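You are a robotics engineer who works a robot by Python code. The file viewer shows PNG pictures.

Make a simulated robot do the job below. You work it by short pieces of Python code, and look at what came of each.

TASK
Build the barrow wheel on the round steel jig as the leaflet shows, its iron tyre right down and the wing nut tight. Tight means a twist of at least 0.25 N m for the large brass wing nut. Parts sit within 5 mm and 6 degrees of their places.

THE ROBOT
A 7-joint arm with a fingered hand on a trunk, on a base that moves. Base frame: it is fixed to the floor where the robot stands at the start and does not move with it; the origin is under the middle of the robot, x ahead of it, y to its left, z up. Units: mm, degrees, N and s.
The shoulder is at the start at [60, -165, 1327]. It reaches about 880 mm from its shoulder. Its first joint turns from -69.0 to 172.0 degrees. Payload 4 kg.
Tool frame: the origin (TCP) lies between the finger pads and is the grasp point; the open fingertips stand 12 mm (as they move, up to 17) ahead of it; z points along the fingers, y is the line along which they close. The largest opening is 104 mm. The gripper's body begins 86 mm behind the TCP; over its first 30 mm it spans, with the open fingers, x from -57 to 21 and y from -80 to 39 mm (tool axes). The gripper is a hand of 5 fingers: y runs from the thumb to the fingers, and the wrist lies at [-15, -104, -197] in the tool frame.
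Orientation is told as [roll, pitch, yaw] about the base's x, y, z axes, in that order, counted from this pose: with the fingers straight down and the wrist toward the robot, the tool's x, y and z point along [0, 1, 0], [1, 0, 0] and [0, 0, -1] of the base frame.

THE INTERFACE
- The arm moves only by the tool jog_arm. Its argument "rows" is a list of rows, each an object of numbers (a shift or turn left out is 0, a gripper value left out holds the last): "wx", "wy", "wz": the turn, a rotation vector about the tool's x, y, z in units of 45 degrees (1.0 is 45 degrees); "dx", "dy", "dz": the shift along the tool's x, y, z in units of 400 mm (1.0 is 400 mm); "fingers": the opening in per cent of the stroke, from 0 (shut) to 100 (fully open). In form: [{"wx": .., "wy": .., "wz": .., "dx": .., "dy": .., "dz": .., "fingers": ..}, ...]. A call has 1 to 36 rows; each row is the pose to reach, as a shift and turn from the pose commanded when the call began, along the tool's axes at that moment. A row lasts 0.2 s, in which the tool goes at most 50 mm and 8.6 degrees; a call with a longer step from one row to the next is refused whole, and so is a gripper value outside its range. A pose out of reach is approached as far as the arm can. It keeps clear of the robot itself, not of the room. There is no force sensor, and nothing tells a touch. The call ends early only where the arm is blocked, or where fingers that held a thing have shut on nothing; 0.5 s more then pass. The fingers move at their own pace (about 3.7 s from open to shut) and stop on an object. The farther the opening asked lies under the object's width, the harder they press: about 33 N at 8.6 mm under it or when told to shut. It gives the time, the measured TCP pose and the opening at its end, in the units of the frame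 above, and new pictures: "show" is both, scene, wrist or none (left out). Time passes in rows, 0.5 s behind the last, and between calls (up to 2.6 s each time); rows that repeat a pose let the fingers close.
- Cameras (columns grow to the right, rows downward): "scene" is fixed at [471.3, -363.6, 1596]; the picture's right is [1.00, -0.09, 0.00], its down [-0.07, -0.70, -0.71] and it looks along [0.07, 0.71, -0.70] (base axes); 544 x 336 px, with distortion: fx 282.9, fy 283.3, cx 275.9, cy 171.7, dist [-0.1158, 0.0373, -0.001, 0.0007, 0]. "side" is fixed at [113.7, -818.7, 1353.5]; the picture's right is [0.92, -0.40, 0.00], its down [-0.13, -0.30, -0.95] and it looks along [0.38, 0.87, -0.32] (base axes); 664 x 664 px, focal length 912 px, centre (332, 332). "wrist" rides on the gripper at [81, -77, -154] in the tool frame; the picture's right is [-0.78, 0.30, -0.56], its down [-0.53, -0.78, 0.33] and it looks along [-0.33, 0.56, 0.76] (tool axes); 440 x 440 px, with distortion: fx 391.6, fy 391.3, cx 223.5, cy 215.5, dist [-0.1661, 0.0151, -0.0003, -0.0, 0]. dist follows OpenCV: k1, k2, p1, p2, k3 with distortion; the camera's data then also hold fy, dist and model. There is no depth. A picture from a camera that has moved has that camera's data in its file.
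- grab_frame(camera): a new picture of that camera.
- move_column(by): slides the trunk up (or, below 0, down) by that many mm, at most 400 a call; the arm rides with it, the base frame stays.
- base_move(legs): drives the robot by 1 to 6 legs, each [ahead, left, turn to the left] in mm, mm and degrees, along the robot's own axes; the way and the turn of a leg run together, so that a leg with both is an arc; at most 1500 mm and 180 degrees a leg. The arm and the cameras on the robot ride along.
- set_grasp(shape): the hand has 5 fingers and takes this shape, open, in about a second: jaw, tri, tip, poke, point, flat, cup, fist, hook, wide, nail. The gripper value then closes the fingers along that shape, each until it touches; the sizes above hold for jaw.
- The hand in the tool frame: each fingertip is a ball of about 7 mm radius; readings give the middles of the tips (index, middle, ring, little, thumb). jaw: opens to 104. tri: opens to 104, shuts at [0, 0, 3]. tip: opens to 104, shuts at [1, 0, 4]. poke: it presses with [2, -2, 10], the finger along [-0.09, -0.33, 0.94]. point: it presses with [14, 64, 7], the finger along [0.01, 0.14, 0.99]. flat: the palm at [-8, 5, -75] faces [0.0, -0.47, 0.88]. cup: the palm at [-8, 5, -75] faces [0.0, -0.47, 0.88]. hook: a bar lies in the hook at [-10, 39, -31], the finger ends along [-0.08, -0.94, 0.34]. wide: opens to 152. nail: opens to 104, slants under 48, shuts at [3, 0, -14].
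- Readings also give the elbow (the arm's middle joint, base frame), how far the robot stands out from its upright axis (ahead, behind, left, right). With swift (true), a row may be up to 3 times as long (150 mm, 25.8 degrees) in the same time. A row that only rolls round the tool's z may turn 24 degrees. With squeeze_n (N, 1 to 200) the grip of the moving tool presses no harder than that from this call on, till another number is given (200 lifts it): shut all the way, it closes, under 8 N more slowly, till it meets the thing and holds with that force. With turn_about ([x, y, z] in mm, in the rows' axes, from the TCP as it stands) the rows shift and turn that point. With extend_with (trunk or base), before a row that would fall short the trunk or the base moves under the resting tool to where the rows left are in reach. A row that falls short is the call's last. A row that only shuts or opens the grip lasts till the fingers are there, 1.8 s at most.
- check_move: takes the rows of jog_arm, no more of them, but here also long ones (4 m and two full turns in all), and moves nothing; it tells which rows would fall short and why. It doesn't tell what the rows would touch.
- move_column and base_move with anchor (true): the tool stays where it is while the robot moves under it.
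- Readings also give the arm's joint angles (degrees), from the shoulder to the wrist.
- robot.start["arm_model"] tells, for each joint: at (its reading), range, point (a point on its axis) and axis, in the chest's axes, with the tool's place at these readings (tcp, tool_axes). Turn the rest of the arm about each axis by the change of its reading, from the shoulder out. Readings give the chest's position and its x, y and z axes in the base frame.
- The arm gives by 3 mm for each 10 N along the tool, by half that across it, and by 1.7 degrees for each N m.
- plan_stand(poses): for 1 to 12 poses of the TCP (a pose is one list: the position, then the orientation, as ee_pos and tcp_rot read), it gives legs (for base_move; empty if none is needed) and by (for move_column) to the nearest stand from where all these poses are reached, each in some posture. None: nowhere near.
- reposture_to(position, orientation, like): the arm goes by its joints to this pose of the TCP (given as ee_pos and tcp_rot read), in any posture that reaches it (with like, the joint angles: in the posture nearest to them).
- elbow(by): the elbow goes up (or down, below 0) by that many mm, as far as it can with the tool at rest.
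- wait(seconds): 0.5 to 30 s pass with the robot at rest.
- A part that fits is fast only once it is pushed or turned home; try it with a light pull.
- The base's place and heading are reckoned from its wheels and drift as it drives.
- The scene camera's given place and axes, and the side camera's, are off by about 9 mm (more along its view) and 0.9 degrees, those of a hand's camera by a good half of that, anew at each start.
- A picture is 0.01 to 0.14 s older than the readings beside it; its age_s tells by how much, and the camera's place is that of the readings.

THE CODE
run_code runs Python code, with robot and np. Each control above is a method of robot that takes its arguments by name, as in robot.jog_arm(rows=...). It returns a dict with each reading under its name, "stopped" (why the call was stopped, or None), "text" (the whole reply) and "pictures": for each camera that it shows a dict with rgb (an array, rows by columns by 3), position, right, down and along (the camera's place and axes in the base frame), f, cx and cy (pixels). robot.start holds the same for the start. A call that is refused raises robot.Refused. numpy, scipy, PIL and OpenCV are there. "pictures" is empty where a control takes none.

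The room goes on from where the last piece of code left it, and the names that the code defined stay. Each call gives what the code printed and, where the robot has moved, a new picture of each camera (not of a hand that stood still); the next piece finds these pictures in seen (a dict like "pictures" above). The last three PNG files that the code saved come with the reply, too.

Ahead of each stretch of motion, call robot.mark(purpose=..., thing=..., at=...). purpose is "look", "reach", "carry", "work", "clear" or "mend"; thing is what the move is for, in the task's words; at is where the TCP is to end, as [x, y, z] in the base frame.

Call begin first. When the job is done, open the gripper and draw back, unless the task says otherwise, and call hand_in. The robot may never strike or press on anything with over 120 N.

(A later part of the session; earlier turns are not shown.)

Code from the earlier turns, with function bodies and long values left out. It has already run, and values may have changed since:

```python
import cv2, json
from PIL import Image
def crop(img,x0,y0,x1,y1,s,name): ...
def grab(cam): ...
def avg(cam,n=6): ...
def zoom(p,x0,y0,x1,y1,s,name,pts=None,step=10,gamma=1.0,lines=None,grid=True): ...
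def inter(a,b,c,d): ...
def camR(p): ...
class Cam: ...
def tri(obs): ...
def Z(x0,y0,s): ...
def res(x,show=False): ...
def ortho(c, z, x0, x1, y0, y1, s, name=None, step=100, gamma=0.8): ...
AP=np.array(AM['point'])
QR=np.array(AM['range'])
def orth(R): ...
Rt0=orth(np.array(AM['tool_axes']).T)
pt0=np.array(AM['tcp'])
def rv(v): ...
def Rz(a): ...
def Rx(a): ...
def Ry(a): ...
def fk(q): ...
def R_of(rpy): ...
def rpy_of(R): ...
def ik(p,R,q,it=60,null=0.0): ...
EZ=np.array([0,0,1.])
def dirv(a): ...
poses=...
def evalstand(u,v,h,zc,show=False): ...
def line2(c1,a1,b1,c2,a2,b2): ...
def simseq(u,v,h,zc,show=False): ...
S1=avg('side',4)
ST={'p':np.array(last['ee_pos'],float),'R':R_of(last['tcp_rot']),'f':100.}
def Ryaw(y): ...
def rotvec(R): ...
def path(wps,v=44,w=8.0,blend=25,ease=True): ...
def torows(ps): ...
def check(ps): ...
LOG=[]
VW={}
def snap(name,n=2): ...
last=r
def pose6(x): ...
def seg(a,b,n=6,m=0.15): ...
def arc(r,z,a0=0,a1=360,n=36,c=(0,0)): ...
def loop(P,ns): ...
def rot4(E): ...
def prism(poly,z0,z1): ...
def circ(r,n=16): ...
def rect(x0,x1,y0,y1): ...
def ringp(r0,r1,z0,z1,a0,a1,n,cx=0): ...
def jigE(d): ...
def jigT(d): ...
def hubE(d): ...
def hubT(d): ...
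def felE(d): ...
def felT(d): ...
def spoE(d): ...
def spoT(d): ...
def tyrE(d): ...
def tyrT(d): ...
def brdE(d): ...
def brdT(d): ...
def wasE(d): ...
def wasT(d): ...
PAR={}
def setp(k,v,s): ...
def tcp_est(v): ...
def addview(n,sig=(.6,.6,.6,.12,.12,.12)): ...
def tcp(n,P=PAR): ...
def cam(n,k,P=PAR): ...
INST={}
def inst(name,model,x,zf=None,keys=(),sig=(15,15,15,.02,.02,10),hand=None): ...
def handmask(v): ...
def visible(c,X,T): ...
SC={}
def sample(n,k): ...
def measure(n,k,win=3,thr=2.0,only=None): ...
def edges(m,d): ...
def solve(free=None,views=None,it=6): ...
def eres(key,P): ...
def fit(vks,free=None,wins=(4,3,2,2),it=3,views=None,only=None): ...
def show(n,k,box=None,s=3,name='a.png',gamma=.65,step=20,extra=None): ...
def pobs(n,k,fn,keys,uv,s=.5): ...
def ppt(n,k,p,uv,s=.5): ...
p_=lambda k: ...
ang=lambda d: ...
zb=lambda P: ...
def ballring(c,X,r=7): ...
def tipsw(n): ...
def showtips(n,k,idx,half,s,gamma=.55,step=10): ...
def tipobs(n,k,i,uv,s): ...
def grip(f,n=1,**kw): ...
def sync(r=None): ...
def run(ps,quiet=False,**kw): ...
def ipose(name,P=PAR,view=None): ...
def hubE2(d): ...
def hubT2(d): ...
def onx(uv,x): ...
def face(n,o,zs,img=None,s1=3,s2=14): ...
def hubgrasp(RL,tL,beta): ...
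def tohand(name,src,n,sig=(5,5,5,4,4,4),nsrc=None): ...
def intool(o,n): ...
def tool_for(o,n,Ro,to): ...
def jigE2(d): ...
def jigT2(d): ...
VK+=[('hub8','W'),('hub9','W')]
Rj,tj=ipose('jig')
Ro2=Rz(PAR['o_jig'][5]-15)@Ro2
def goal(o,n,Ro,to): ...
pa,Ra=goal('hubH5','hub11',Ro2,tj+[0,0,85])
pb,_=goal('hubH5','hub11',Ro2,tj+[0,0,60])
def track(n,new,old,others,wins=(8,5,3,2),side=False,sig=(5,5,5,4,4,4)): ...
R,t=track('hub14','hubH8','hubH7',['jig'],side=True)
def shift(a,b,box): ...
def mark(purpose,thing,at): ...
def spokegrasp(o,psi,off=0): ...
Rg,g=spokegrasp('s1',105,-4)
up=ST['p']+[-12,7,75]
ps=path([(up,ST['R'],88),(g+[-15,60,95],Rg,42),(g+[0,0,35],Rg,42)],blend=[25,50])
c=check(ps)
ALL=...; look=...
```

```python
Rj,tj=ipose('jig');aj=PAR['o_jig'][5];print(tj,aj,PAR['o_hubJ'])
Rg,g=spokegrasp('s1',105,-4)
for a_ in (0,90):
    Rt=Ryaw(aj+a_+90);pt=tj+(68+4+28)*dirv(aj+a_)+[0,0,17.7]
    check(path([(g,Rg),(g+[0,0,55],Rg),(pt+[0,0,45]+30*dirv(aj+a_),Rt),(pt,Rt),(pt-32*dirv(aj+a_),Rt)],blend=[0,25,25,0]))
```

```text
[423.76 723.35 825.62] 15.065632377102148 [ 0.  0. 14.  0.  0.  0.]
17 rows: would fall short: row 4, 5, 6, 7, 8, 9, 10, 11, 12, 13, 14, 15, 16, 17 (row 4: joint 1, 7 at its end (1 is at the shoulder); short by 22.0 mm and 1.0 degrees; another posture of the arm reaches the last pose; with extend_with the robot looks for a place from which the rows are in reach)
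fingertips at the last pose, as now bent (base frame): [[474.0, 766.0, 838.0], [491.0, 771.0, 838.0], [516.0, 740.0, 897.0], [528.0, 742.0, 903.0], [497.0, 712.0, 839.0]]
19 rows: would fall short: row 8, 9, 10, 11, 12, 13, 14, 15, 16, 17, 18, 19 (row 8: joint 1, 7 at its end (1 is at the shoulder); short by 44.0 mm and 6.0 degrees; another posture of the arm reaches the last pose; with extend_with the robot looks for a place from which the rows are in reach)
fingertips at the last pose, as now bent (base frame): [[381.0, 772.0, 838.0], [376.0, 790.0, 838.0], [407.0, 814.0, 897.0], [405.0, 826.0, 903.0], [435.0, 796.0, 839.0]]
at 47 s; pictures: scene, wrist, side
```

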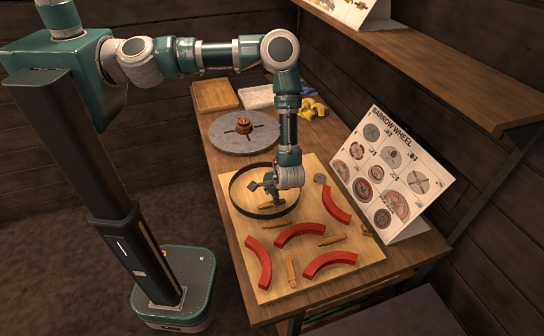

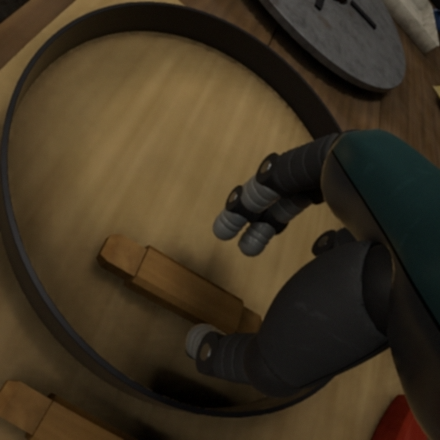

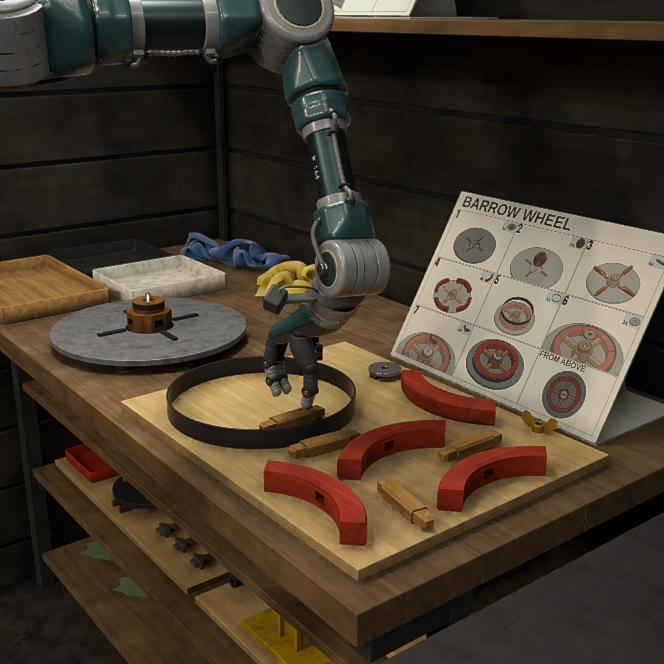

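```python
def chest(): return orth(np.array(last['chest axes']).T),np.array(last['chest position'],float)
_,Rt_z,ps_z,ax_z=fk(np.zeros(7));print(ax_z.round(2).tolist(),ps_z.round().tolist())
SH=AP[1];L1=np.linalg.norm(AP[3]-AP[1]);L2=np.linalg.norm(AP[5]-AP[3]);WT=Rt0.T@(AP[5]-pt0)
def dec3(a,b,c,R):
    # angles with rot(a)rot(b)rot(c)=R, b perpendicular to a and c
    out=[];A=a@c;B=a@np.cross(b,c);d=a@R@c;ph=np.arctan2(B,A);k=np.arccos(np.clip(d/np.hypot(A,B),-1,1))
    sa=lambda u,v,n:np.arctan2(n@np.cross(u,v),u@v-(u@n)*(v@n))
    for t2 in (ph+k,ph-k):
        R2=cv2.Rodrigues(b*t2)[0];t1=sa(R2@c,R@c,a);t3=sa(R.T@a,R2.T@a,c);out.append((np.degrees([t1,t2,t3])+180)%360-180)
    return out
def aik(p,R,sw,ch=None):
    Rc,c=ch or chest();p=Rc.T@(np.array(p)-c);R=Rc.T@R;W=p+R@WT;d=W-SH;D=np.linalg.norm(d)
    if D>L1+L2-1: return [],None
    n=d/D;q4=np.arccos((D*D-L1*L1-L2*L2)/(2*L1*L2));l=(L1*L1-L2*L2+D*D)/(2*D);h=np.sqrt(L1*L1-l*l)
    e1=-EZ+n*n[2];e1/=np.linalg.norm(e1);e2=np.cross(e1,n);E=SH+l*n+h*(np.cos(np.radians(sw))*e1+np.sin(np.radians(sw))*e2)   # sw>0: elbow to the right
    u=(E-SH)/L1;f=(W-E)/L2;m=np.cross(u,f);m/=np.linalg.norm(m);u0=(ps_z[3]-SH)/L1;m0=ax_z[3]
    Rs=orth(np.array([u,m,np.cross(u,m)]).T@np.array([u0,m0,np.cross(u0,m0)]));Rw=(Rs@cv2.Rodrigues(m0*q4)[0]).T@R@Rt_z.T
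    return [np.r_[a,np.degrees(q4),b] for a in dec3(*ax_z[:3],Rs) for b in dec3(*ax_z[4:],Rw)],Rc@E+c
marg=lambda q:np.minimum(q-QR[:,0],QR[:,1]-q).min()
def branch(q): return ('n' if abs(q[1])<90 else 'F')+('-' if q[5]<0 else '+')
def swmap(p,R,lab='',ch=None):
    rows={b:'' for b in('n-','n+','F-','F+')}
    for sw in range(-180,180,10):
        qs,E=aik(p,R,sw,ch);d={branch(q):marg(q) for q in qs}
        for b in rows: m=d.get(b,-1);rows[b]+=('|' if sw==0 else '')+('.' if m<0 else str(min(int(m//5),9)))
    print(f'{lab:10s}',' '.join(b+' '+s for b,s in rows.items()))
swmap(ST['p'],ST['R'],'now')
for sw in (-170,-160,-150,-120,-90,-60,-30,0,20): 
    qs,E=aik(ST['p'],ST['R'],sw);print(sw,E.round(),[q.round().tolist() for q in qs if marg(q)>-3])
for k,(p,ys) in poses.items():
    for y in ys: swmap(np.array(p)+([-7,12,0] if k[0] in 'sf' and k[1]!='p' or k=='hubJ' else [0,0,0]),Ryaw(y),f'{k}/{y}')
```

```text
[[0.0, -1.0, 0.0], [-1.0, 0.0, -0.0], [0.0, -0.0, -1.0], [0.0, -1.0, -0.0], [0.0, 0.0, -1.0], [0.0, -1.0, 0.0], [0.0, 0.0, -1.0]] [[59.0, -95.0, 0.0], [59.0, -165.0, 0.0], [59.0, -165.0, -102.0], [79.0, -165.0, -340.0], [59.0, -165.0, -442.0], [60.0, -165.0, -660.0], [60.0, -165.0, -715.0]]
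now        n- ..........00......|.012344210........ n+ ...631000010......|.012344210........ F- 10................|............010..0 F+ 1384..............|............010000
-170 [ 531.  231. 1372.] [[31.0, 103.0, -131.0, 88.0, 53.0, 51.0, 9.0], [31.0, 103.0, -131.0, 88.0, -127.0, -51.0, -171.0]]
-160 [ 540.  269. 1364.] [[-0.0, 100.0, -107.0, 88.0, 63.0, 57.0, 4.0]]
-150 [ 545.  306. 1350.] [[-42.0, 100.0, -72.0, 88.0, 72.0, 63.0, 1.0], [137.0, 80.0, 108.0, 88.0, 72.0, 63.0, 1.0]]
-120 [ 533.  402. 1280.] [[77.0, 65.0, 145.0, 88.0, 95.0, 83.0, -1.0]]
-90 [ 485.  454. 1185.] [[55.0, 48.0, 143.0, 88.0, 117.0, 103.0, 4.0]]
-60 [ 414.  450. 1089.] [[36.0, 32.0, 134.0, 88.0, 145.0, 118.0, 18.0], [36.0, 32.0, 134.0, 88.0, -35.0, -118.0, -162.0]]
-30 [ 339.  390. 1020.] []
0 [280. 290. 995.] []
20 [ 257.  214. 1006.] [[-17.0, 8.0, 93.0, 88.0, -128.0, 109.0, 74.0], [-17.0, 8.0, 93.0, 88.0, 52.0, -109.0, -106.0]]
hub/15     n- ...001234566665566|778998654310....0. n+ ...00123322110....|.....0112210....0. F- .0................|......10....029852 F+ ..................|......10....02210.
hub/45     n- 000011234456777777|78898765421.....02 n+ 000011233210.....0|123210...01.....02 F- 30................|......011000015.13 F+ 30................|.........00001.695
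hubJ/15    n- ...............023|4433333345652..... n+ ...............023|210....123552..... F- ..................|...............0.. F+ ..................|...............0..
hubJ/45    n- .....0.........023|5666677777751..... n+ .....0...........0|......0112331..... F- ..................|..............00.. F+ ..................|..............00..
hubJ/105   n- ....12211000012234|5567899999960..... n+ ....12211000.....1|2454332100........ F- ..................|.............0.110 F+ ..................|.............01110
sp1/105    n- ..........000.....|0012454320........ n+ ...2......000.....|0012454320........ F- ..................|............00.... F+ ..4...............|............00....
sp1/-75    n- .......01234332222|233322232210...... n+ .......01234332222|2210....1210...... F- ..................|.................0 F+ ..................|...............081
sp2/100    n- ..................|0012344310........ n+ ....3.............|0012344310........ F- ..................|.............0.... F+ ....7.............|.............0....
sp2/-80    n- .0......0012344433|3334444321........ n+ .3......0012344433|3210....01........ F- .0................|.................. F+ 83................|.................1
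sp3/105    n- ..................|.................. n+ ..................|.................. F- ..................|.................. F+ ..................|..................
sp3/-75    n- .........001235678|98887654310....... n+ .........001235664|320....0110....... F- ..................|........00110..... F+ ..................|........00110.....
sp4/2      n- ......361........0|1344333210........ n+ ......351........0|1344333210........ F- ....0573..........|.................. F+ ....0563..........|..................
F1/15      n- ......153.........|0122100000........ n+ ......153.........|0122100000........ F- .....2440.........|.................. F+ .....2740.........|..................
F2/105     n- ....110.......0000|01123343210....... n+ ....460.......0...|01123343210....... F- ...111............|...........010.... F+ ...271............|...........010....
F2/-75     n- ........0112345665|5555554320........ n+ .030....0112345654|320.....00........ F- 0.................|...........00....0 F+ 492...............|...........00....0
F3/105     n- ..................|.................. n+ ..................|.................. F- ..................|.................. F+ ..................|..................
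F3/-75     n- ...........0123456|78886543210....... n+ ...........0123454|210....0110....... F- ..................|..........0010.... F+ ..................|..........0010....
F4/15      n- ..6......012345678|88887643210....... n+ ..6......010.....0|123210..010....... F- .34...............|.........00100.... F+ .34...............|.........00100....
nut/15     n- 2344442.......0134|4444444443221...11 n+ 2344442..........1|344444444322111111 F- 0244310.........01|122222222310...... F+ 0244310..........1|122222222310......
s15/105    n- ....01244444444556|7899999999973..... n+ ....01244320....01|346788777789840... F- ..................|.................. F+ ..................|..................
s15/-75    n- ....02333333333333|3222233333333320.. n+ ....02333333333333|1...023333333320.. F- ..................|.................. F+ ..................|..................
s105/15    n- ..............0123|467666677886420... n+ ....00........0123|320....02356420... F- ..................|.................. F+ ..................|..................
s105/195   n- ..................|.................. n+ ..................|.................. F- ..................|.................. F+ ..................|..................
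s195/105   n- .....00........012|45788888888841.... n+ .....00.........01|223320..1331...... F- ..................|.................. F+ ..................|..................
s195/-75   n- ....0.........0...|........00000..... n+ ....0.........0...|......001234420... F- ..................|.................. F+ ..................|..................
s-75/15    n- .....00........012|45776666777841.... n+ ...............012|210......01231.... F- ..................|.................. F+ ..................|..................
f15/15     n- .....1322211223345|678999999999630... n+ ....01211111223343|20.....01345630... F- ..................|.................. F+ ..................|..................
f105/105   n- ....01221111122345|67899999999853.... n+ ....01221110.....0|234544332223430... F- ..................|.................. F+ ..................|..................
f195/15    n- ...............013|44333333345420.... n+ ...............013|421....0134420.... F- ..................|.................. F+ ..................|..................
f195/195   n- ..................|00123457899742.... n+ .....110..........|001234578997420... F- ..................|.................. F+ ..................|..................
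f-75/105   n- .....0123332222233|45689876655560.... n+ .....0123310....12|35678876655569.... F- ..................|.................. F+ ..................|..................
f-75/-75   n- .....1210000001100|.......0.......... n+ .....1210000001100|.......0123552.... F- ..................|.................. F+ ..................|..................
at 47 s; pictures: none, as the robot has not moved
```

```python
def swof(q):
    _,_,ps,_=fk(np.array(q));n=(ps[5]-SH)/np.linalg.norm(ps[5]-SH);e1=-EZ+n*n[2];e1/=np.linalg.norm(e1);e2=np.cross(e1,n);d=ps[3]-SH;return np.degrees(np.arctan2(d@e2,d@e1))
for p,R,r in LOG: print(r['time'],round(swof(r['joint angles'])),end='; ')
print()
for p,R,f in ps: swmap(p,R,str(p.round().astype(int)))
for sw in (40,50,60,70,80):
    qs,E=aik(ST['p'],ST['R'],sw);print(sw,E.round(),[q.round().tolist() for q in qs if marg(q)>-3 and branch(q)=='n-'])
```

```text
9.2 76; 11.2 70; 12.9 71; 14.6 71; 15.9 69; 19.6 81; 21.2 83; 23.6 83; 24.6 84; 27.4 61; 32.2 62; 34.0 62; 37.5 60; 38.8 60; 40.1 61; 40.6 61; 41.9 61; 46.6 -143; 
[421 725 863] n- ...............013|46777766777631.... n+ ..................|0110......1231.... F- ..................|.................. F+ ..................|..................
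[415 729 898] n- ...............013|46766656667530.... n+ ...............0..|.110.....01230.... F- ..................|.................. F+ ..................|..................
[419 700 918] n- ...............013|46766666677520.... n+ ...............010|..0......01220.... F- ..................|.................. F+ ..................|..................
[430 660 919] n- .....0..........12|4666666666661..... n+ ................11|0.........011..... F- ..................|.................. F+ ..................|..................
[440 619 919] n- .....00.........12|3555555555551..... n+ ..................|...........00..... F- ..................|...............000 F+ ..................|..................
[450 579 920] n- .....011........02|344444444444...... n+ ..................|.................. F- 0.................|.............22110 F+ ..................|..................
[460 538 920] n- .....012210....001|24444444320...0... n+ ....001100........|001120..110....... F- 10................|............344432 F+ 10................|.................0
[470 498 921] n- 000...123322110111|2344444310......21 n+ 00000112210.....01|22344421........21 F- 310...............|.......00001244444 F+ 310...............|.......0..01...134
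[481 458 921] n- 3210...12322111122|334444321........1 n+ 321111223310....02|334444321........1 F- 3210..............|.........112244444 F+ 4310..............|.........11.1.1444
[491 417 922] n- 100.....1210....00|124555320......... n+ 144322233210....00|124555320......... F- 100...............|..........12331011 F+ 5531..............|..........12335555
[501 377 922] n- .........00.......|012355320......... n+ .2554333310.......|012355320......... F- ..................|..........0123.11. F+ 6652..............|..........01234556
[511 337 917] n- ..........0.......|..1235320......... n+ ..365433210.......|..1235320......... F- 0.................|...........012..22 F+ 67630.............|...........0123346
[520 302 896] n- ..........0.......|..0234320......... n+ ..164322210.......|..0234320......... F- 1.................|...........012..02 F+ 57840.............|...........0122223
[526 278 873] n- ..........00......|..0234421......... n+ ...631101110......|..0234421......... F- 10................|............010..1 F+ 2594..............|............011001
[528 268 863] n- ..........00......|.012344210........ n+ ...631000010......|.012344210........ F- 10................|............010..0 F+ 1384..............|............010000
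40 [ 252.  142. 1039.] [[-31.0, 9.0, 81.0, 88.0, 69.0, -98.0, -99.0]]
50 [ 256.  109. 1063.] [[-39.0, 10.0, 75.0, 88.0, 76.0, -91.0, -97.0]]
60 [ 264.   81. 1090.] [[-45.0, 12.0, 70.0, 88.0, 84.0, -85.0, -96.0]]
70 [ 277.   58. 1120.] [[-52.0, 15.0, 64.0, 88.0, 91.0, -78.0, -95.0]]
80 [ 293.   40. 1152.] [[-59.0, 19.0, 59.0, 88.0, 99.0, -71.0, -96.0]]
at 47 s; pictures: none, as the robot has not moved
```

```python
Rg,g=spokegrasp('s1',105,-4);Rg=ST['R']
Rt=Ryaw(aj+90);pt=tj+(68+4+28)*dirv(aj)+[0,0,17.7]
c=check(path([(g,Rg),(g+[0,0,30],Rg),([513,328,915],Rg),([470,520,920],Ryaw(85)@Ry(-12)),(pt+[0,-20,45],Rt),(pt,Rt),(pt-32*dirv(aj),Rt)],blend=[0,15,50,50,25,0]))
c2=check(path([(g,Rg),(g+[0,0,30],Rg),([513,328,895],Rg),(pt+[0,0,45],Rt),(pt,Rt),(pt-32*dirv(aj),Rt)],blend=[0,15,50,25,0]))
if 'every row' in c['text']+c2['text']:
    r=run(path([(g+[0,0,.7],Rg,38,16)]))
    look('s1b');print(intool('s1','s1b'))
    Image.fromarray(np.hstack([show('s1b','W',(70,160,320,410),3,None),show('s1b','S',(250,365,333,448),9,None)[:750]]) if False else show('s1b','W',(70,160,320,410),3.5,None)).save('a.png')
```

```text
16 rows: would fall short: row 13, 14, 15, 16 (row 13: joint 1, 7 at its end (1 is at the shoulder); short by 31.0 mm and 3.0 degrees; another posture of the arm reaches the last pose; with extend_with the robot looks for a place from which the rows are in reach)
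fingertips at the last pose, as now bent (base frame): [[474.0, 766.0, 838.0], [491.0, 771.0, 838.0], [516.0, 740.0, 897.0], [528.0, 742.0, 903.0], [497.0, 712.0, 839.0]]
16 rows: would fall short: row 5, 6, 7, 8, 9, 10, 11, 12, 13, 14, 15, 16 (row 5: joint 1, 7 at its end (1 is at the shoulder); short by 23.0 mm and 1.0 degrees; another posture of the arm reaches the last pose; with extend_with the robot looks for a place from which the rows are in reach)
fingertips at the last pose, as now bent (base frame): [[474.0, 766.0, 838.0], [491.0, 771.0, 838.0], [516.0, 740.0, 897.0], [528.0, 742.0, 903.0], [497.0, 712.0, 839.0]]
at 47 s; pictures: scene, wrist, side
```

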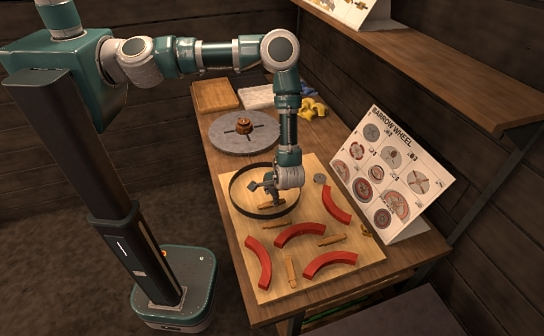

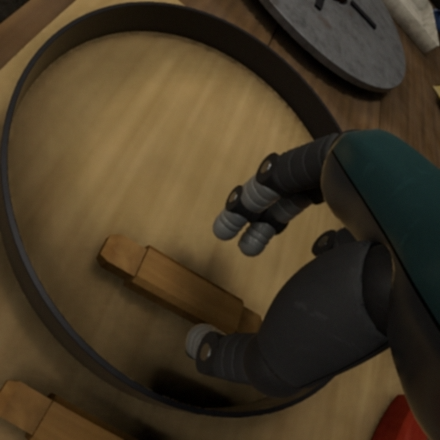

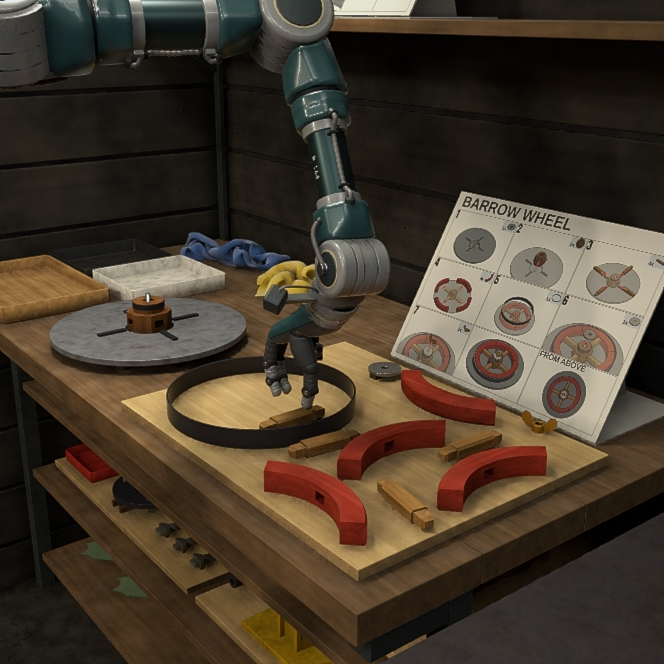

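```python
def camclear(q):
    p,R,ps_,_=fk(np.array(q));c=p+R@np.array([92,-88,-170.]);a,b=ps_[4],ps_[5];t=np.clip((c-a)@(b-a)/((b-a)@(b-a)),-.3,1);return np.linalg.norm(c-a-t*(b-a))
print([round(camclear(r['joint angles'])) for _,_,r in LOG])
for i in (5,7,9,11,14):
    p,R,f=ps[i];print(p.round(),rpy_of(R).round())
    for sw in (60,80,100,120,140,160,180,-160,-140,-120,-90,-60):
        qs,E=aik(p,R,sw);print('  ',sw,[(q.round().astype(int).tolist(),round(camclear(q))) for q in qs if marg(q)>-20 and q[5]<0])
```

```text
[112, 112, 112, 112, 112, 112, 112, 112, 112, 112, 108, 108, 112, 112, 112, 112, 112, 112]
[450. 579. 920.] [-18.   3.  77.]
   60 [([149, 139, -167, 121, 15, -63, 16], 112), ([-31, 41, 13, 121, 15, -63, 16], 112)]
   80 [([-35, 58, 7, 121, 16, -58, 35], 112)]
   100 [([-38, 76, -1, 121, 14, -54, 55], 112)]
   120 [([-66, 94, 18, 121, 11, -50, 77], 112), ([114, 86, -162, 121, 11, -50, 77], 112)]
   140 [([-55, 111, -3, 121, 6, -47, 100], 112)]
   160 [([-59, 128, -9, 121, -1, -46, 124], 112)]
   180 [([-64, 145, -16, 121, -7, -48, 147], 112), ([116, 35, 164, 121, -7, -48, 147], 112)]
   -160 [([-70, 162, -23, 121, -12, -51, 170], 112), ([110, 18, 157, 121, -12, -51, 170], 112)]
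   -140 [([102, 3, 149, 121, -15, -55, -169], 112)]
   -120 [([91, -12, 138, 121, -16, -59, -149], 108)]
   -90 [([69, -28, 116, 121, -14, -66, -120], 87)]
   -60 [([40, -33, 86, 121, -9, -71, -93], 65)]
[470. 498. 921.] [-12.   3.  86.]
   60 [([136, 154, -143, 122, 42, -56, -22], 110), ([-44, 26, 37, 122, 42, -56, -22], 110)]
   80 [([124, 140, -146, 122, 41, -44, -5], 112), ([-56, 40, 34, 122, 41, -44, -5], 112)]
   100 [([109, 125, -145, 122, 33, -33, 18], 112), ([-71, 55, 35, 122, 33, -33, 18], 112)]
   120 [([84, 112, -133, 122, 15, -26, 50], 112)]
   140 [([30, 104, -90, 122, -12, -26, 91], 112)]
   160 [([-25, 112, -47, 122, -32, -32, 124], 112), ([155, 68, 133, 122, -32, -32, 124], 112)]
   180 [([-49, 125, -35, 122, -41, -43, 147], 112), ([131, 55, 145, 122, -41, -43, 147], 112)]
   -160 [([-64, 140, -34, 122, -42, -55, 165], 112), ([116, 41, 146, 122, -42, -55, 165], 112)]
   -140 [([-76, 154, -37, 122, -40, -66, 180], 112), ([104, 26, 143, 122, -40, -66, 180], 112)]
   -120 [([92, 13, 137, 122, -35, -77, -166], 111)]
   -90 [([72, -5, 124, 122, -23, -90, -143], 93)]
   -60 [([48, -16, 105, 122, -7, -96, -117], 56)]
[491. 417. 922.] [-6.  2. 96.]
   60 [([133, 164, -126, 116, 69, -65, -56], 88), ([-47, 16, 54, 116, 69, -65, -56], 88)]
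   80 [([118, 153, -131, 116, 77, -49, -50], 103), ([-62, 27, 49, 116, 77, -49, -50], 103)]
   100 [([103, 142, -133, 116, 85, -33, -46], 110), ([-77, 38, 47, 116, 85, -33, -46], 110)]
   120 [([85, 130, -131, 116, 96, -16, -47], 112)]
   140 [([62, 120, -122, 116, -155, -3, -145], 112)]
   160 [([25, 113, -100, 116, -94, -19, 164], 112)]
   180 [([-17, 115, -71, 116, -84, -36, 165], 112), ([163, 65, 109, 116, -84, -36, 165], 112)]
   -160 [([-49, 123, -54, 116, -76, -52, 169], 112), ([131, 57, 126, 116, -76, -52, 169], 112)]
   -140 [([-70, 134, -48, 116, -68, -68, 175], 112), ([110, 46, 132, 116, -68, -68, 175], 112)]
   -120 [([93, 35, 133, 116, -59, -83, -177], 112)]
   -90 [([72, 18, 127, 116, -42, -103, -161], 105)]
   -60 [([49, 5, 115, 116, -18, -115, -138], 82)]
[511. 337. 917.] [ -1.   0. 104.]
   60 [([132, 166, -114, 104, 83, -81, -78], 52), ([-48, 14, 66, 104, 83, -81, -78], 52)]
   80 [([117, 158, -121, 104, 96, -65, -78], 75), ([-63, 22, 59, 104, 96, -65, -78], 75)]
   100 [([103, 149, -127, 104, 111, -50, -83], 93), ([-77, 31, 53, 104, 111, -50, -83], 93)]
   120 [([87, 139, -130, 104, 133, -37, -94], 105)]
   140 [([70, 129, -129, 104, 166, -29, -119], 110)]
   160 [([47, 120, -122, 104, -154, -31, -150], 112)]
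   180 [([13, 113, -104, 104, -125, -41, -170], 112)]
   -160 [([-29, 113, -77, 104, -106, -55, -179], 112), ([151, 67, 103, 104, -106, -55, -179], 112)]
   -140 [([-63, 119, -58, 104, -92, -70, 178], 112), ([117, 61, 122, 104, -92, -70, 178], 112)]
   -120 [([93, 52, 129, 104, -80, -86, 179], 112)]
   -90 [([68, 36, 129, 104, -59, -107, -172], 110)]
   -60 [([45, 22, 122, 104, -32, -124, -155], 98)]
[528. 268. 863.] [  0.   0. 105.]
   60 [([-45, 12, 70, 88, 84, -85, -96], 44)]
   80 [([121, 161, -121, 88, 99, -71, -96], 66), ([-59, 19, 59, 88, 99, -71, -96], 66)]
   100 [([109, 153, -130, 88, 115, -58, -100], 85), ([-71, 27, 50, 88, 115, -58, -100], 85)]
   120 [([96, 143, -138, 88, 136, -47, -110], 99), ([-84, 37, 42, 88, 136, -47, -110], 99)]
   140 [([84, 132, -143, 88, 163, -41, -127], 107)]
   160 [([70, 120, -146, 88, -166, -40, -148], 111)]
   180 [([50, 109, -141, 88, -139, -46, -165], 112)]
   -160 [([0, 100, -107, 88, -117, -57, -176], 112), ([180, 80, 73, 88, -117, -57, -176], 112)]
   -140 [([-73, 104, -49, 88, -100, -70, 179], 112), ([107, 76, 131, 88, -100, -70, 179], 112)]
   -120 [([77, 65, 145, 88, -85, -83, 179], 112)]
   -90 [([55, 48, 143, 88, -63, -103, -176], 111)]
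   -60 [([36, 32, 134, 88, -35, -118, -162], 104)]
at 47 s; pictures: none, as the robot has not moved
```

```python
def chk(ps,lab=''):
    if len(ps)>36: ps=[ps[i] for i in np.linspace(0,len(ps)-1,36).round().astype(int)]
    t=robot.check_move(rows=torows(ps))['text'].split('\n')[0];print(lab,len(ps),t[:230]);return 'every row' in t
def cone(p,R):
    Rc,c=chest();d=Rc.T@(np.array(p)+R@WT-c)-SH;D=np.linalg.norm(d);return np.degrees(np.arccos(-d[1]/D)-np.arccos((L1*L1-L2*L2+D*D)/(2*D*L1)))
for via,Rv in [([450,579,920],Ryaw(77)@Ry(-18)),([450,560,920],Ryaw(80)@Ry(-15)),([440,600,900],Ryaw(80)),([420,580,915],Ryaw(85)),([450,630,900],Ryaw(70)),([470,650,900],Ryaw(85)@Ry(-10))]:
    chk(path([(g,Rg),(g+[0,0,30],Rg),([513,328,915],Rg),(via,Rv),(pt+[0,-20,45],Rt),(pt,Rt),(pt-32*dirv(aj),Rt)],blend=[0,15,50,30,25,0]),f'{via} {cone(via,Rv):.0f}')
print(cone(pt,Rt))
```

```text
[450, 579, 920] 4 17 would fall short: row 14, 15, 16, 17 (row 14: joint 1, 7 at its end (1 is at the shoulder); short by 19.0 mm and 4.0 degrees; another posture of the arm reaches the last pose; with extend_with the robot looks for a place from whic
[450, 560, 920] -0 17 would fall short: row 14, 15, 16, 17 (row 14: joint 1 at its end (1 is at the shoulder); short by 30.0 mm and 5.0 degrees; another posture of the arm reaches the last pose; with extend_with the robot looks for a place from which t
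[440, 600, 900] 2 17 would fall short: row 6, 14, 15, 16, 17 (row 6: joint 1, 7 at its end (1 is at the shoulder); short by 32.0 mm and 3.0 degrees; another posture of the arm reaches the last pose; with extend_with the robot looks for a place from wh
[420, 580, 915] -1 17 would fall short: row 14, 15, 16, 17 (row 14: joint 1 at its end (1 is at the shoulder); short by 40.0 mm and 4.0 degrees; another posture of the arm reaches the last pose; with extend_with the robot looks for a place from which t
[450, 630, 900] 7 18 would fall short: row 5, 6, 15, 16, 17, 18 (row 5: joint 1, 7 at its end (1 is at the shoulder); short by 11.0 mm and 1.0 degrees; another posture of the arm reaches the last pose; with extend_with the robot looks for a place from
[470, 650, 900] 9 17 would fall short: row 14, 15, 16, 17 (row 14: joint 1, 7 at its end (1 is at the shoulder); short by 20.0 mm and 5.0 degrees; another posture of the arm reaches the last pose; with extend_with the robot looks for a place from whic
26.38858155993931
at 47 s; pictures: scene, wrist, side
```

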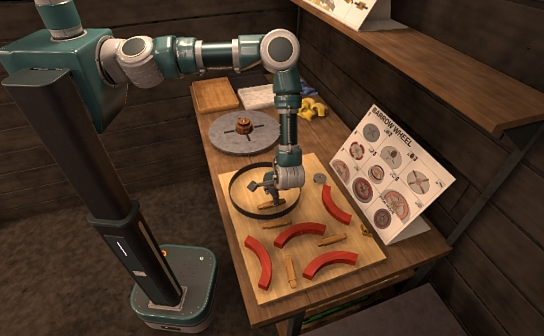

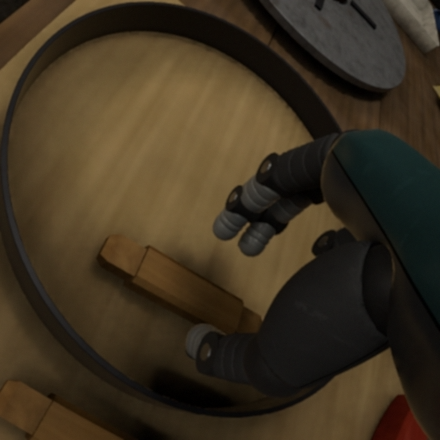

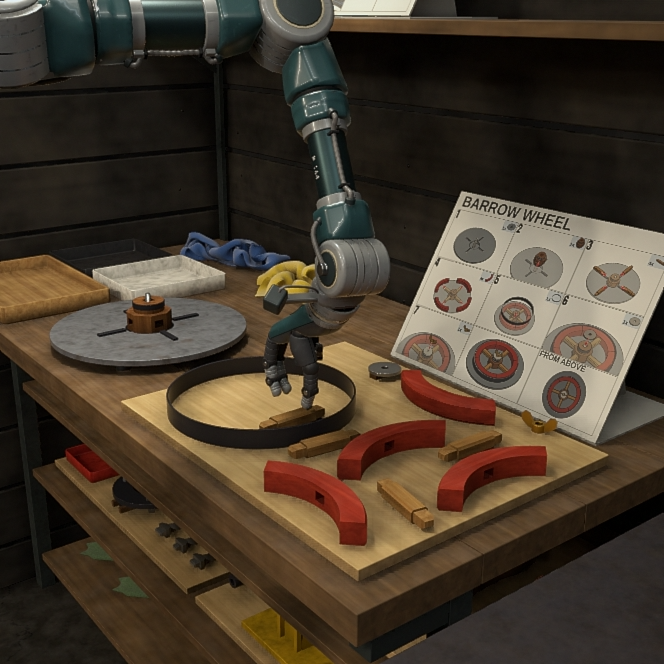

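```python
Rc,cc_=chest()
def jpath(qa,qb,n=9):
    for t in np.linspace(0,1,n):
        q=np.array(qa)*(1-t)+np.array(qb)*t;p,R,ps_,_=fk(q);print((Rc@p+cc_).round(),rpy_of(Rc@R).round(),(Rc@ps_[3]+cc_).round())
def qat(p,R,sw,b='n-'): return [q for q in aik(p,R,sw)[0] if branch(q)==b][0]
jpath(qat([470,498,930],Ryaw(86)@Ry(-12),-170,'F-'),qat(pt+[0,-20,80],Rt,60))
r=run(path([(g+[0,0,.7],Rg,38,16)]))
look('s1b');print(intool('s1','s1b'))
show('s1b','W',(70,160,320,410),3.5,'a.png');
```

```text
[505. 513. 922.] [-12.   0.  86.] [ 494.  467. 1433.]
[577. 553. 936.] [-27.  -6.  84.] [ 518.  413. 1424.]
[637. 568. 949.] [-38.  -7.  78.] [ 535.  364. 1401.]
[678. 566. 952.] [-44.  -3.  71.] [ 544.  323. 1366.]
[692. 562. 941.] [-43.   4.  66.] [ 545.  294. 1321.]
[681. 570. 919.] [-36.  13.  67.] [ 539.  278. 1270.]
[649. 599. 898.] [-24.  18.  76.] [ 526.  278. 1217.]
[603. 650. 888.] [-9. 14. 91.] [ 506.  294. 1167.]
[549. 719. 900.] [ -0.  -0. 105.] [ 479.  323. 1123.]
t 47.6 pos [527.0, 267.0, 837.9] rot [-0.6, 0.1, 105.4] w 40.2 | err [-1.55 -1.12  9.65] [ 0.06 -0.61  0.01] q [-64.3, 97.4, -50.7, 92.3, -102.1, -61.4, 171.9] elb [542.0, 307.4, 1329.1] ['out of reach, approached as far as the arm can: row 3 (row 3: joint 1, 7 at its end (1 is at the shoulder); short by 10.0 mm and 1.0 degrees)', "joints allow a turn about the tool's z of: [0.0, -70.0]"] None
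 tips [[9.4, 27.3, 4.0], [-9.2, 27.4, 3.1], [-25.8, -6.2, -55.6], [-36.2, -7.8, -62.1], [-0.5, -28.1, 2.4]]
view [-0.38  0.25  0.03 -0.1   0.03 -0.09] tcp-cmd [-2.72 -1.55 10.12] M [-2.74  1.34  5.09 -0.5   0.47  0.06]
(array([[-1.  ,  0.01, -0.01],
       [ 0.01,  1.  , -0.  ],
       [ 0.01, -0.01, -1.  ]]), array([ 0.98,  0.85, 14.47]))
at 48 s; pictures: scene, wrist, side, a.png
```

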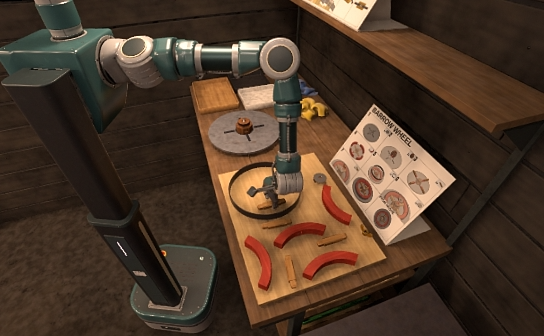

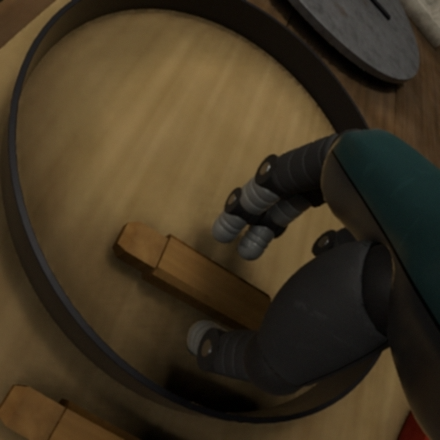

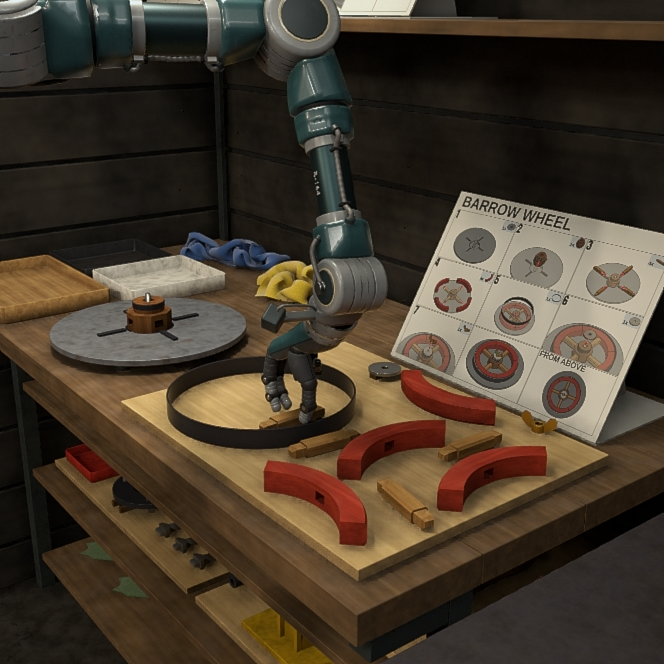

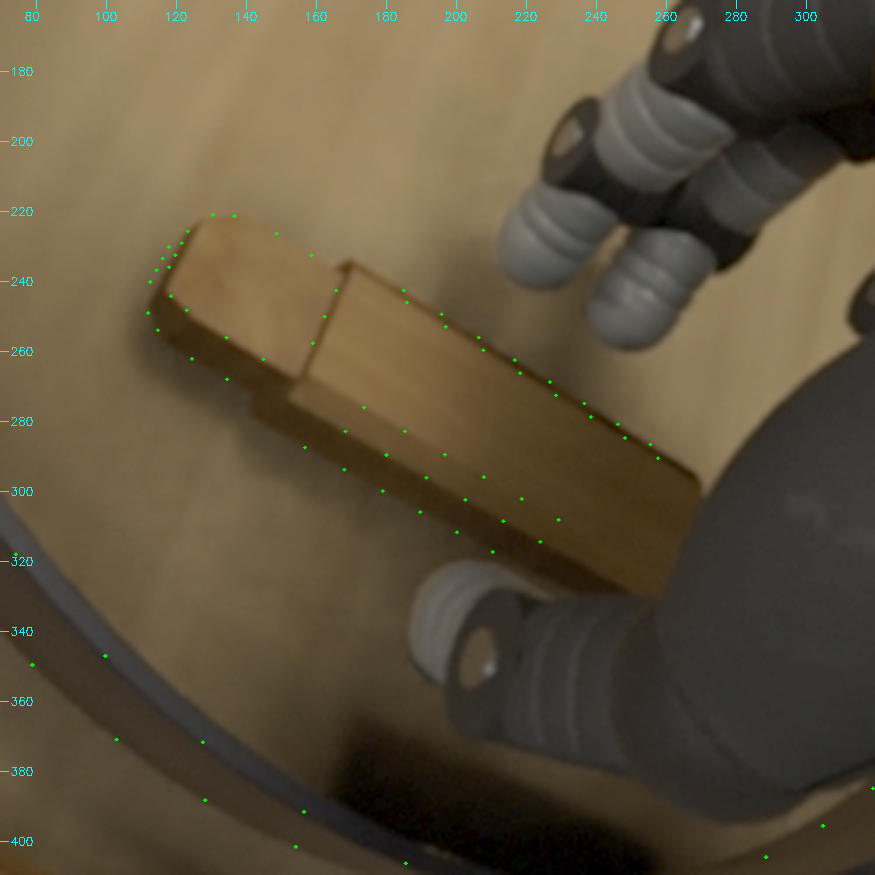

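```python
R,p=tcp('s1b');ST['p'],ST['R']=p.copy(),R.copy()
r=robot.move_column(by=-10.5);last=r;print(r['text']);ST['p']=ST['p']+[0,0,-10.5]
look('s1c');print(intool('s1','s1c'))
```

```text
time: 48.5
ee_pos: [524.7, 265.6, 828.5]
tcp_rot: [-0.5, 0.1, 105.4]
gripper_width: 40.3
shape: tri
fingertips: [[9.4, 27.3, 4.0], [-9.2, 27.4, 3.1], [-25.8, -6.2, -55.6], [-36.2, -7.8, -62.1], [-0.5, -28.1, 2.4]]
joint angles: [-64.4, 97.3, -50.6, 92.4, -102.1, -61.3, 171.8]
elbow: [542.0, 305.6, 1315.0]
trunk travel left (down, up): [-812.0, 98.0]
robot x, y, heading: [27.6, 284.6, 82.0]
stands out: [240.0, 240.0, 240.0, 598.0]
chest position: [34.5, 284.8, 1316.3]
chest axes: [[0.1344, 0.9909, 0.0], [-0.9909, 0.1344, 0.0043], [0.0043, -0.0005, 1.0]]
view [ 0.08  0.37 -0.25 -0.12 -0.07 -0.2 ] tcp-cmd [-1.09 -0.51  0.5 ] M [-2.72  1.23  5.08 -0.53  0.47  0.06]
(array([[-1.  ,  0.01, -0.01],
       [ 0.01,  1.  , -0.01],
       [ 0.01, -0.01, -1.  ]]), array([-0.4 ,  0.99,  4.43]))
at 48 s; pictures: scene, wrist, side
```

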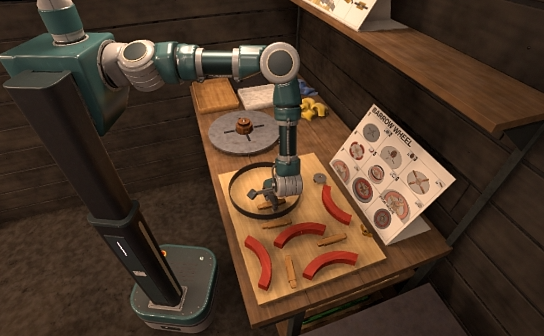

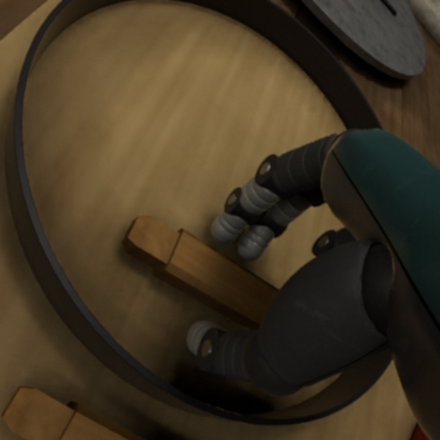

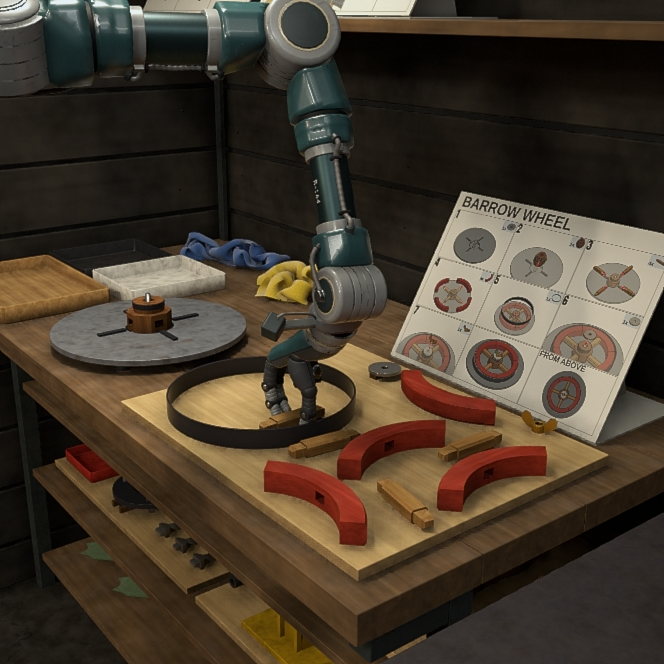

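```python
R,p=tcp('s1c');ST['p']=(ST['p']+p)/2
r=grip(0,squeeze_n=15)
ALL.remove('s1')
R,t=track('s1d','s1H','s1',ALL);print(t,intool('s1H','s1d')[0])
show('s1d','W',(90,180,300,390),3.5,'a.png');
for k,wp in enumerate([[(ST['p']+[0,2,30],ST['R']@Ry(-2)),([513,328,905],Ryaw(103)@Ry(-4)),([450,565,940],Ryaw(80)@Ry(-15))],
  [(ST['p']+[0,0,30],ST['R']),([513,328,905],ST['R']),([450,565,940],Ryaw(80)@Ry(-15))],
  [(ST['p']+[0,0,30],Rz(3)@ST['R']),([513,328,905],Rz(8)@ST['R']),([440,565,940],Ryaw(90)@Ry(-10))],
  [(ST['p']+[0,0,40],Rz(6)@ST['R']),([420,575,940],Ryaw(105))],
  ]):
    chk(path(wp),str(k)+' cone %.0f'%cone(*wp[-1]))
```

```text
t 50.2 pos [524.9, 265.6, 828.2] rot [-0.5, 0.1, 105.4] w 17.4 | err [-0.38 -0.71  0.08] [0.17 0.09 0.1 ] q [-64.4, 97.3, -50.5, 92.3, -102.1, -61.3, 171.8] elb [542.0, 305.6, 1315.0] ["joints allow a turn about the tool's z of: [0.0, -70.0]"] None
 tips [[9.0, 13.8, 4.2], [-8.5, 13.7, 3.7], [-24.7, -8.9, -59.7], [-35.8, -8.3, -66.1], [0.5, -17.9, 3.0]]
in tool [-0.52 -1.2   2.42] turned [ 0.01  0.31 -0.31] sd [0.78 0.25 1.51 1.19 1.   0.66] view [ 0.1   0.34 -0.2  -0.13 -0.11 -0.2 ] tcp-cmd [-0.38 -0.26  0.  ]
[525.75 265.02 825.71] [[-1.   -0.   -0.01]
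 [-0.    1.    0.  ]
 [ 0.01  0.   -1.  ]]
0 cone -4 10 every row is in reach
1 cone -4 10 every row is in reach
2 cone -7 10 every row is in reach
3 cone -7 10 every row is in reach
at 50 s; pictures: scene, wrist, side, a.png
```

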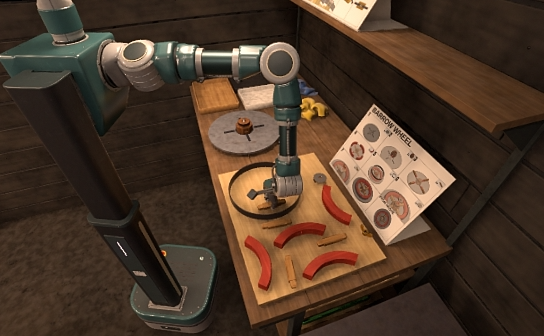

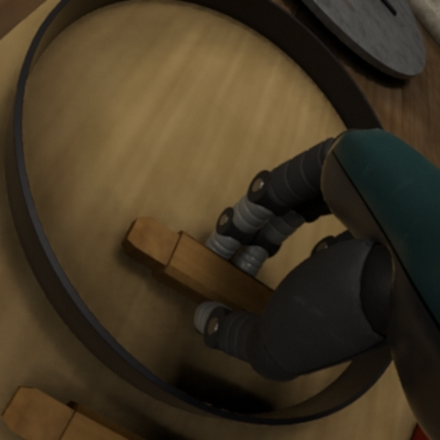

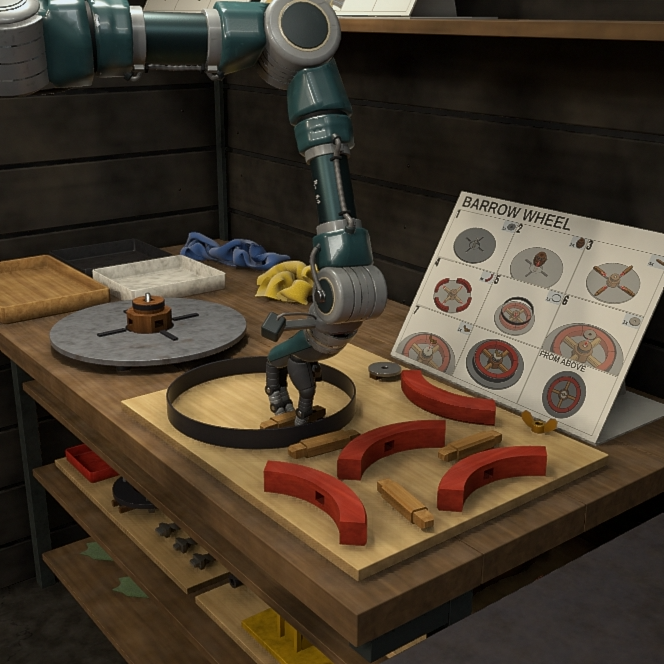

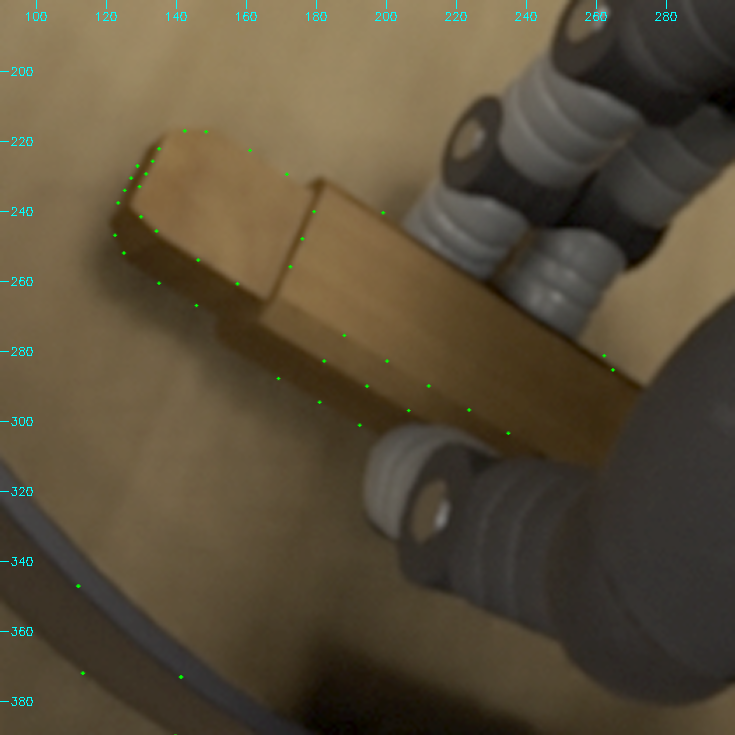

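```python
mark('carry','spoke',tj+68*dirv(aj)+[0,0,18])
wp=[(ST['p']+[0,0,14],Rz(1)@ST['R'],0,10),(ST['p']+[0,2,40],Rz(4)@ST['R']),([505,340,905],Rz(4)@ST['R']@Ry(-3)),([445,600,950],Ryaw(88)@Ry(-10))]
ps=path(wp,v=38);print(cone(*wp[-1]))
if chk(ps):
    r=run(ps)
    qb=qat(pt+[0,-10,100],Rt,62);print(qb);jpath(r['joint angles'],qb)
    R,t=track('s1e','s1H2','s1H',ALL)
```

```text
-3.5047950011594415
 13 every row is in reach
t 54.0 pos [443.9, 598.8, 952.3] rot [-10.2, -0.4, 88.1] w 16.8 | err [-1.1 -1.2  2.3] [ 0.39 -0.21  0.1 ] q [-43.1, 130.4, -23.7, 128.9, -23.0, -39.2, 136.8] elb [484.2, 442.6, 1461.6] ["joints allow a turn about the tool's z of: [90.0, -300.0]"] None
 tips [[8.0, 14.8, 4.6], [-8.5, 13.7, 3.7], [-24.9, -3.9, -65.2], [-36.5, -5.4, -71.1], [0.5, -17.9, 3.0]]
[  8.07  56.5   -2.34  78.9   77.08 -58.75 -36.74]
[444. 596. 963.] [-10.  -1.  88.] [ 490.  443. 1469.]
[513. 635. 982.] [-21.  -6.  85.] [ 514.  396. 1449.]
[575. 652. 999.] [-29.  -8.  81.] [ 532.  354. 1419.]
[ 622.  652. 1004.] [-33.  -5.  76.] [ 542.  321. 1380.]
[649. 645. 996.] [-32.  -0.  73.] [ 546.  298. 1334.]
[653. 644. 977.] [-28.   6.  74.] [ 542.  287. 1283.]
[635. 656. 955.] [-19.  11.  80.] [ 532.  288. 1232.]
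[600. 685. 937.] [-8.  9. 92.] [ 515.  303. 1184.]
[553. 729. 932.] [  0.  -0. 105.] [ 492.  328. 1141.]
in tool [0.25 0.05 5.37] turned [ 4.79 -0.37  1.74] sd [0.57 0.3  1.06 1.2  0.77 0.67] view [ 0.52  0.06 -0.42 -0.12 -0.03 -0.1 ] tcp-cmd [-0.85 -1.63  2.38]
at 54 s; pictures: scene, wrist, side
```

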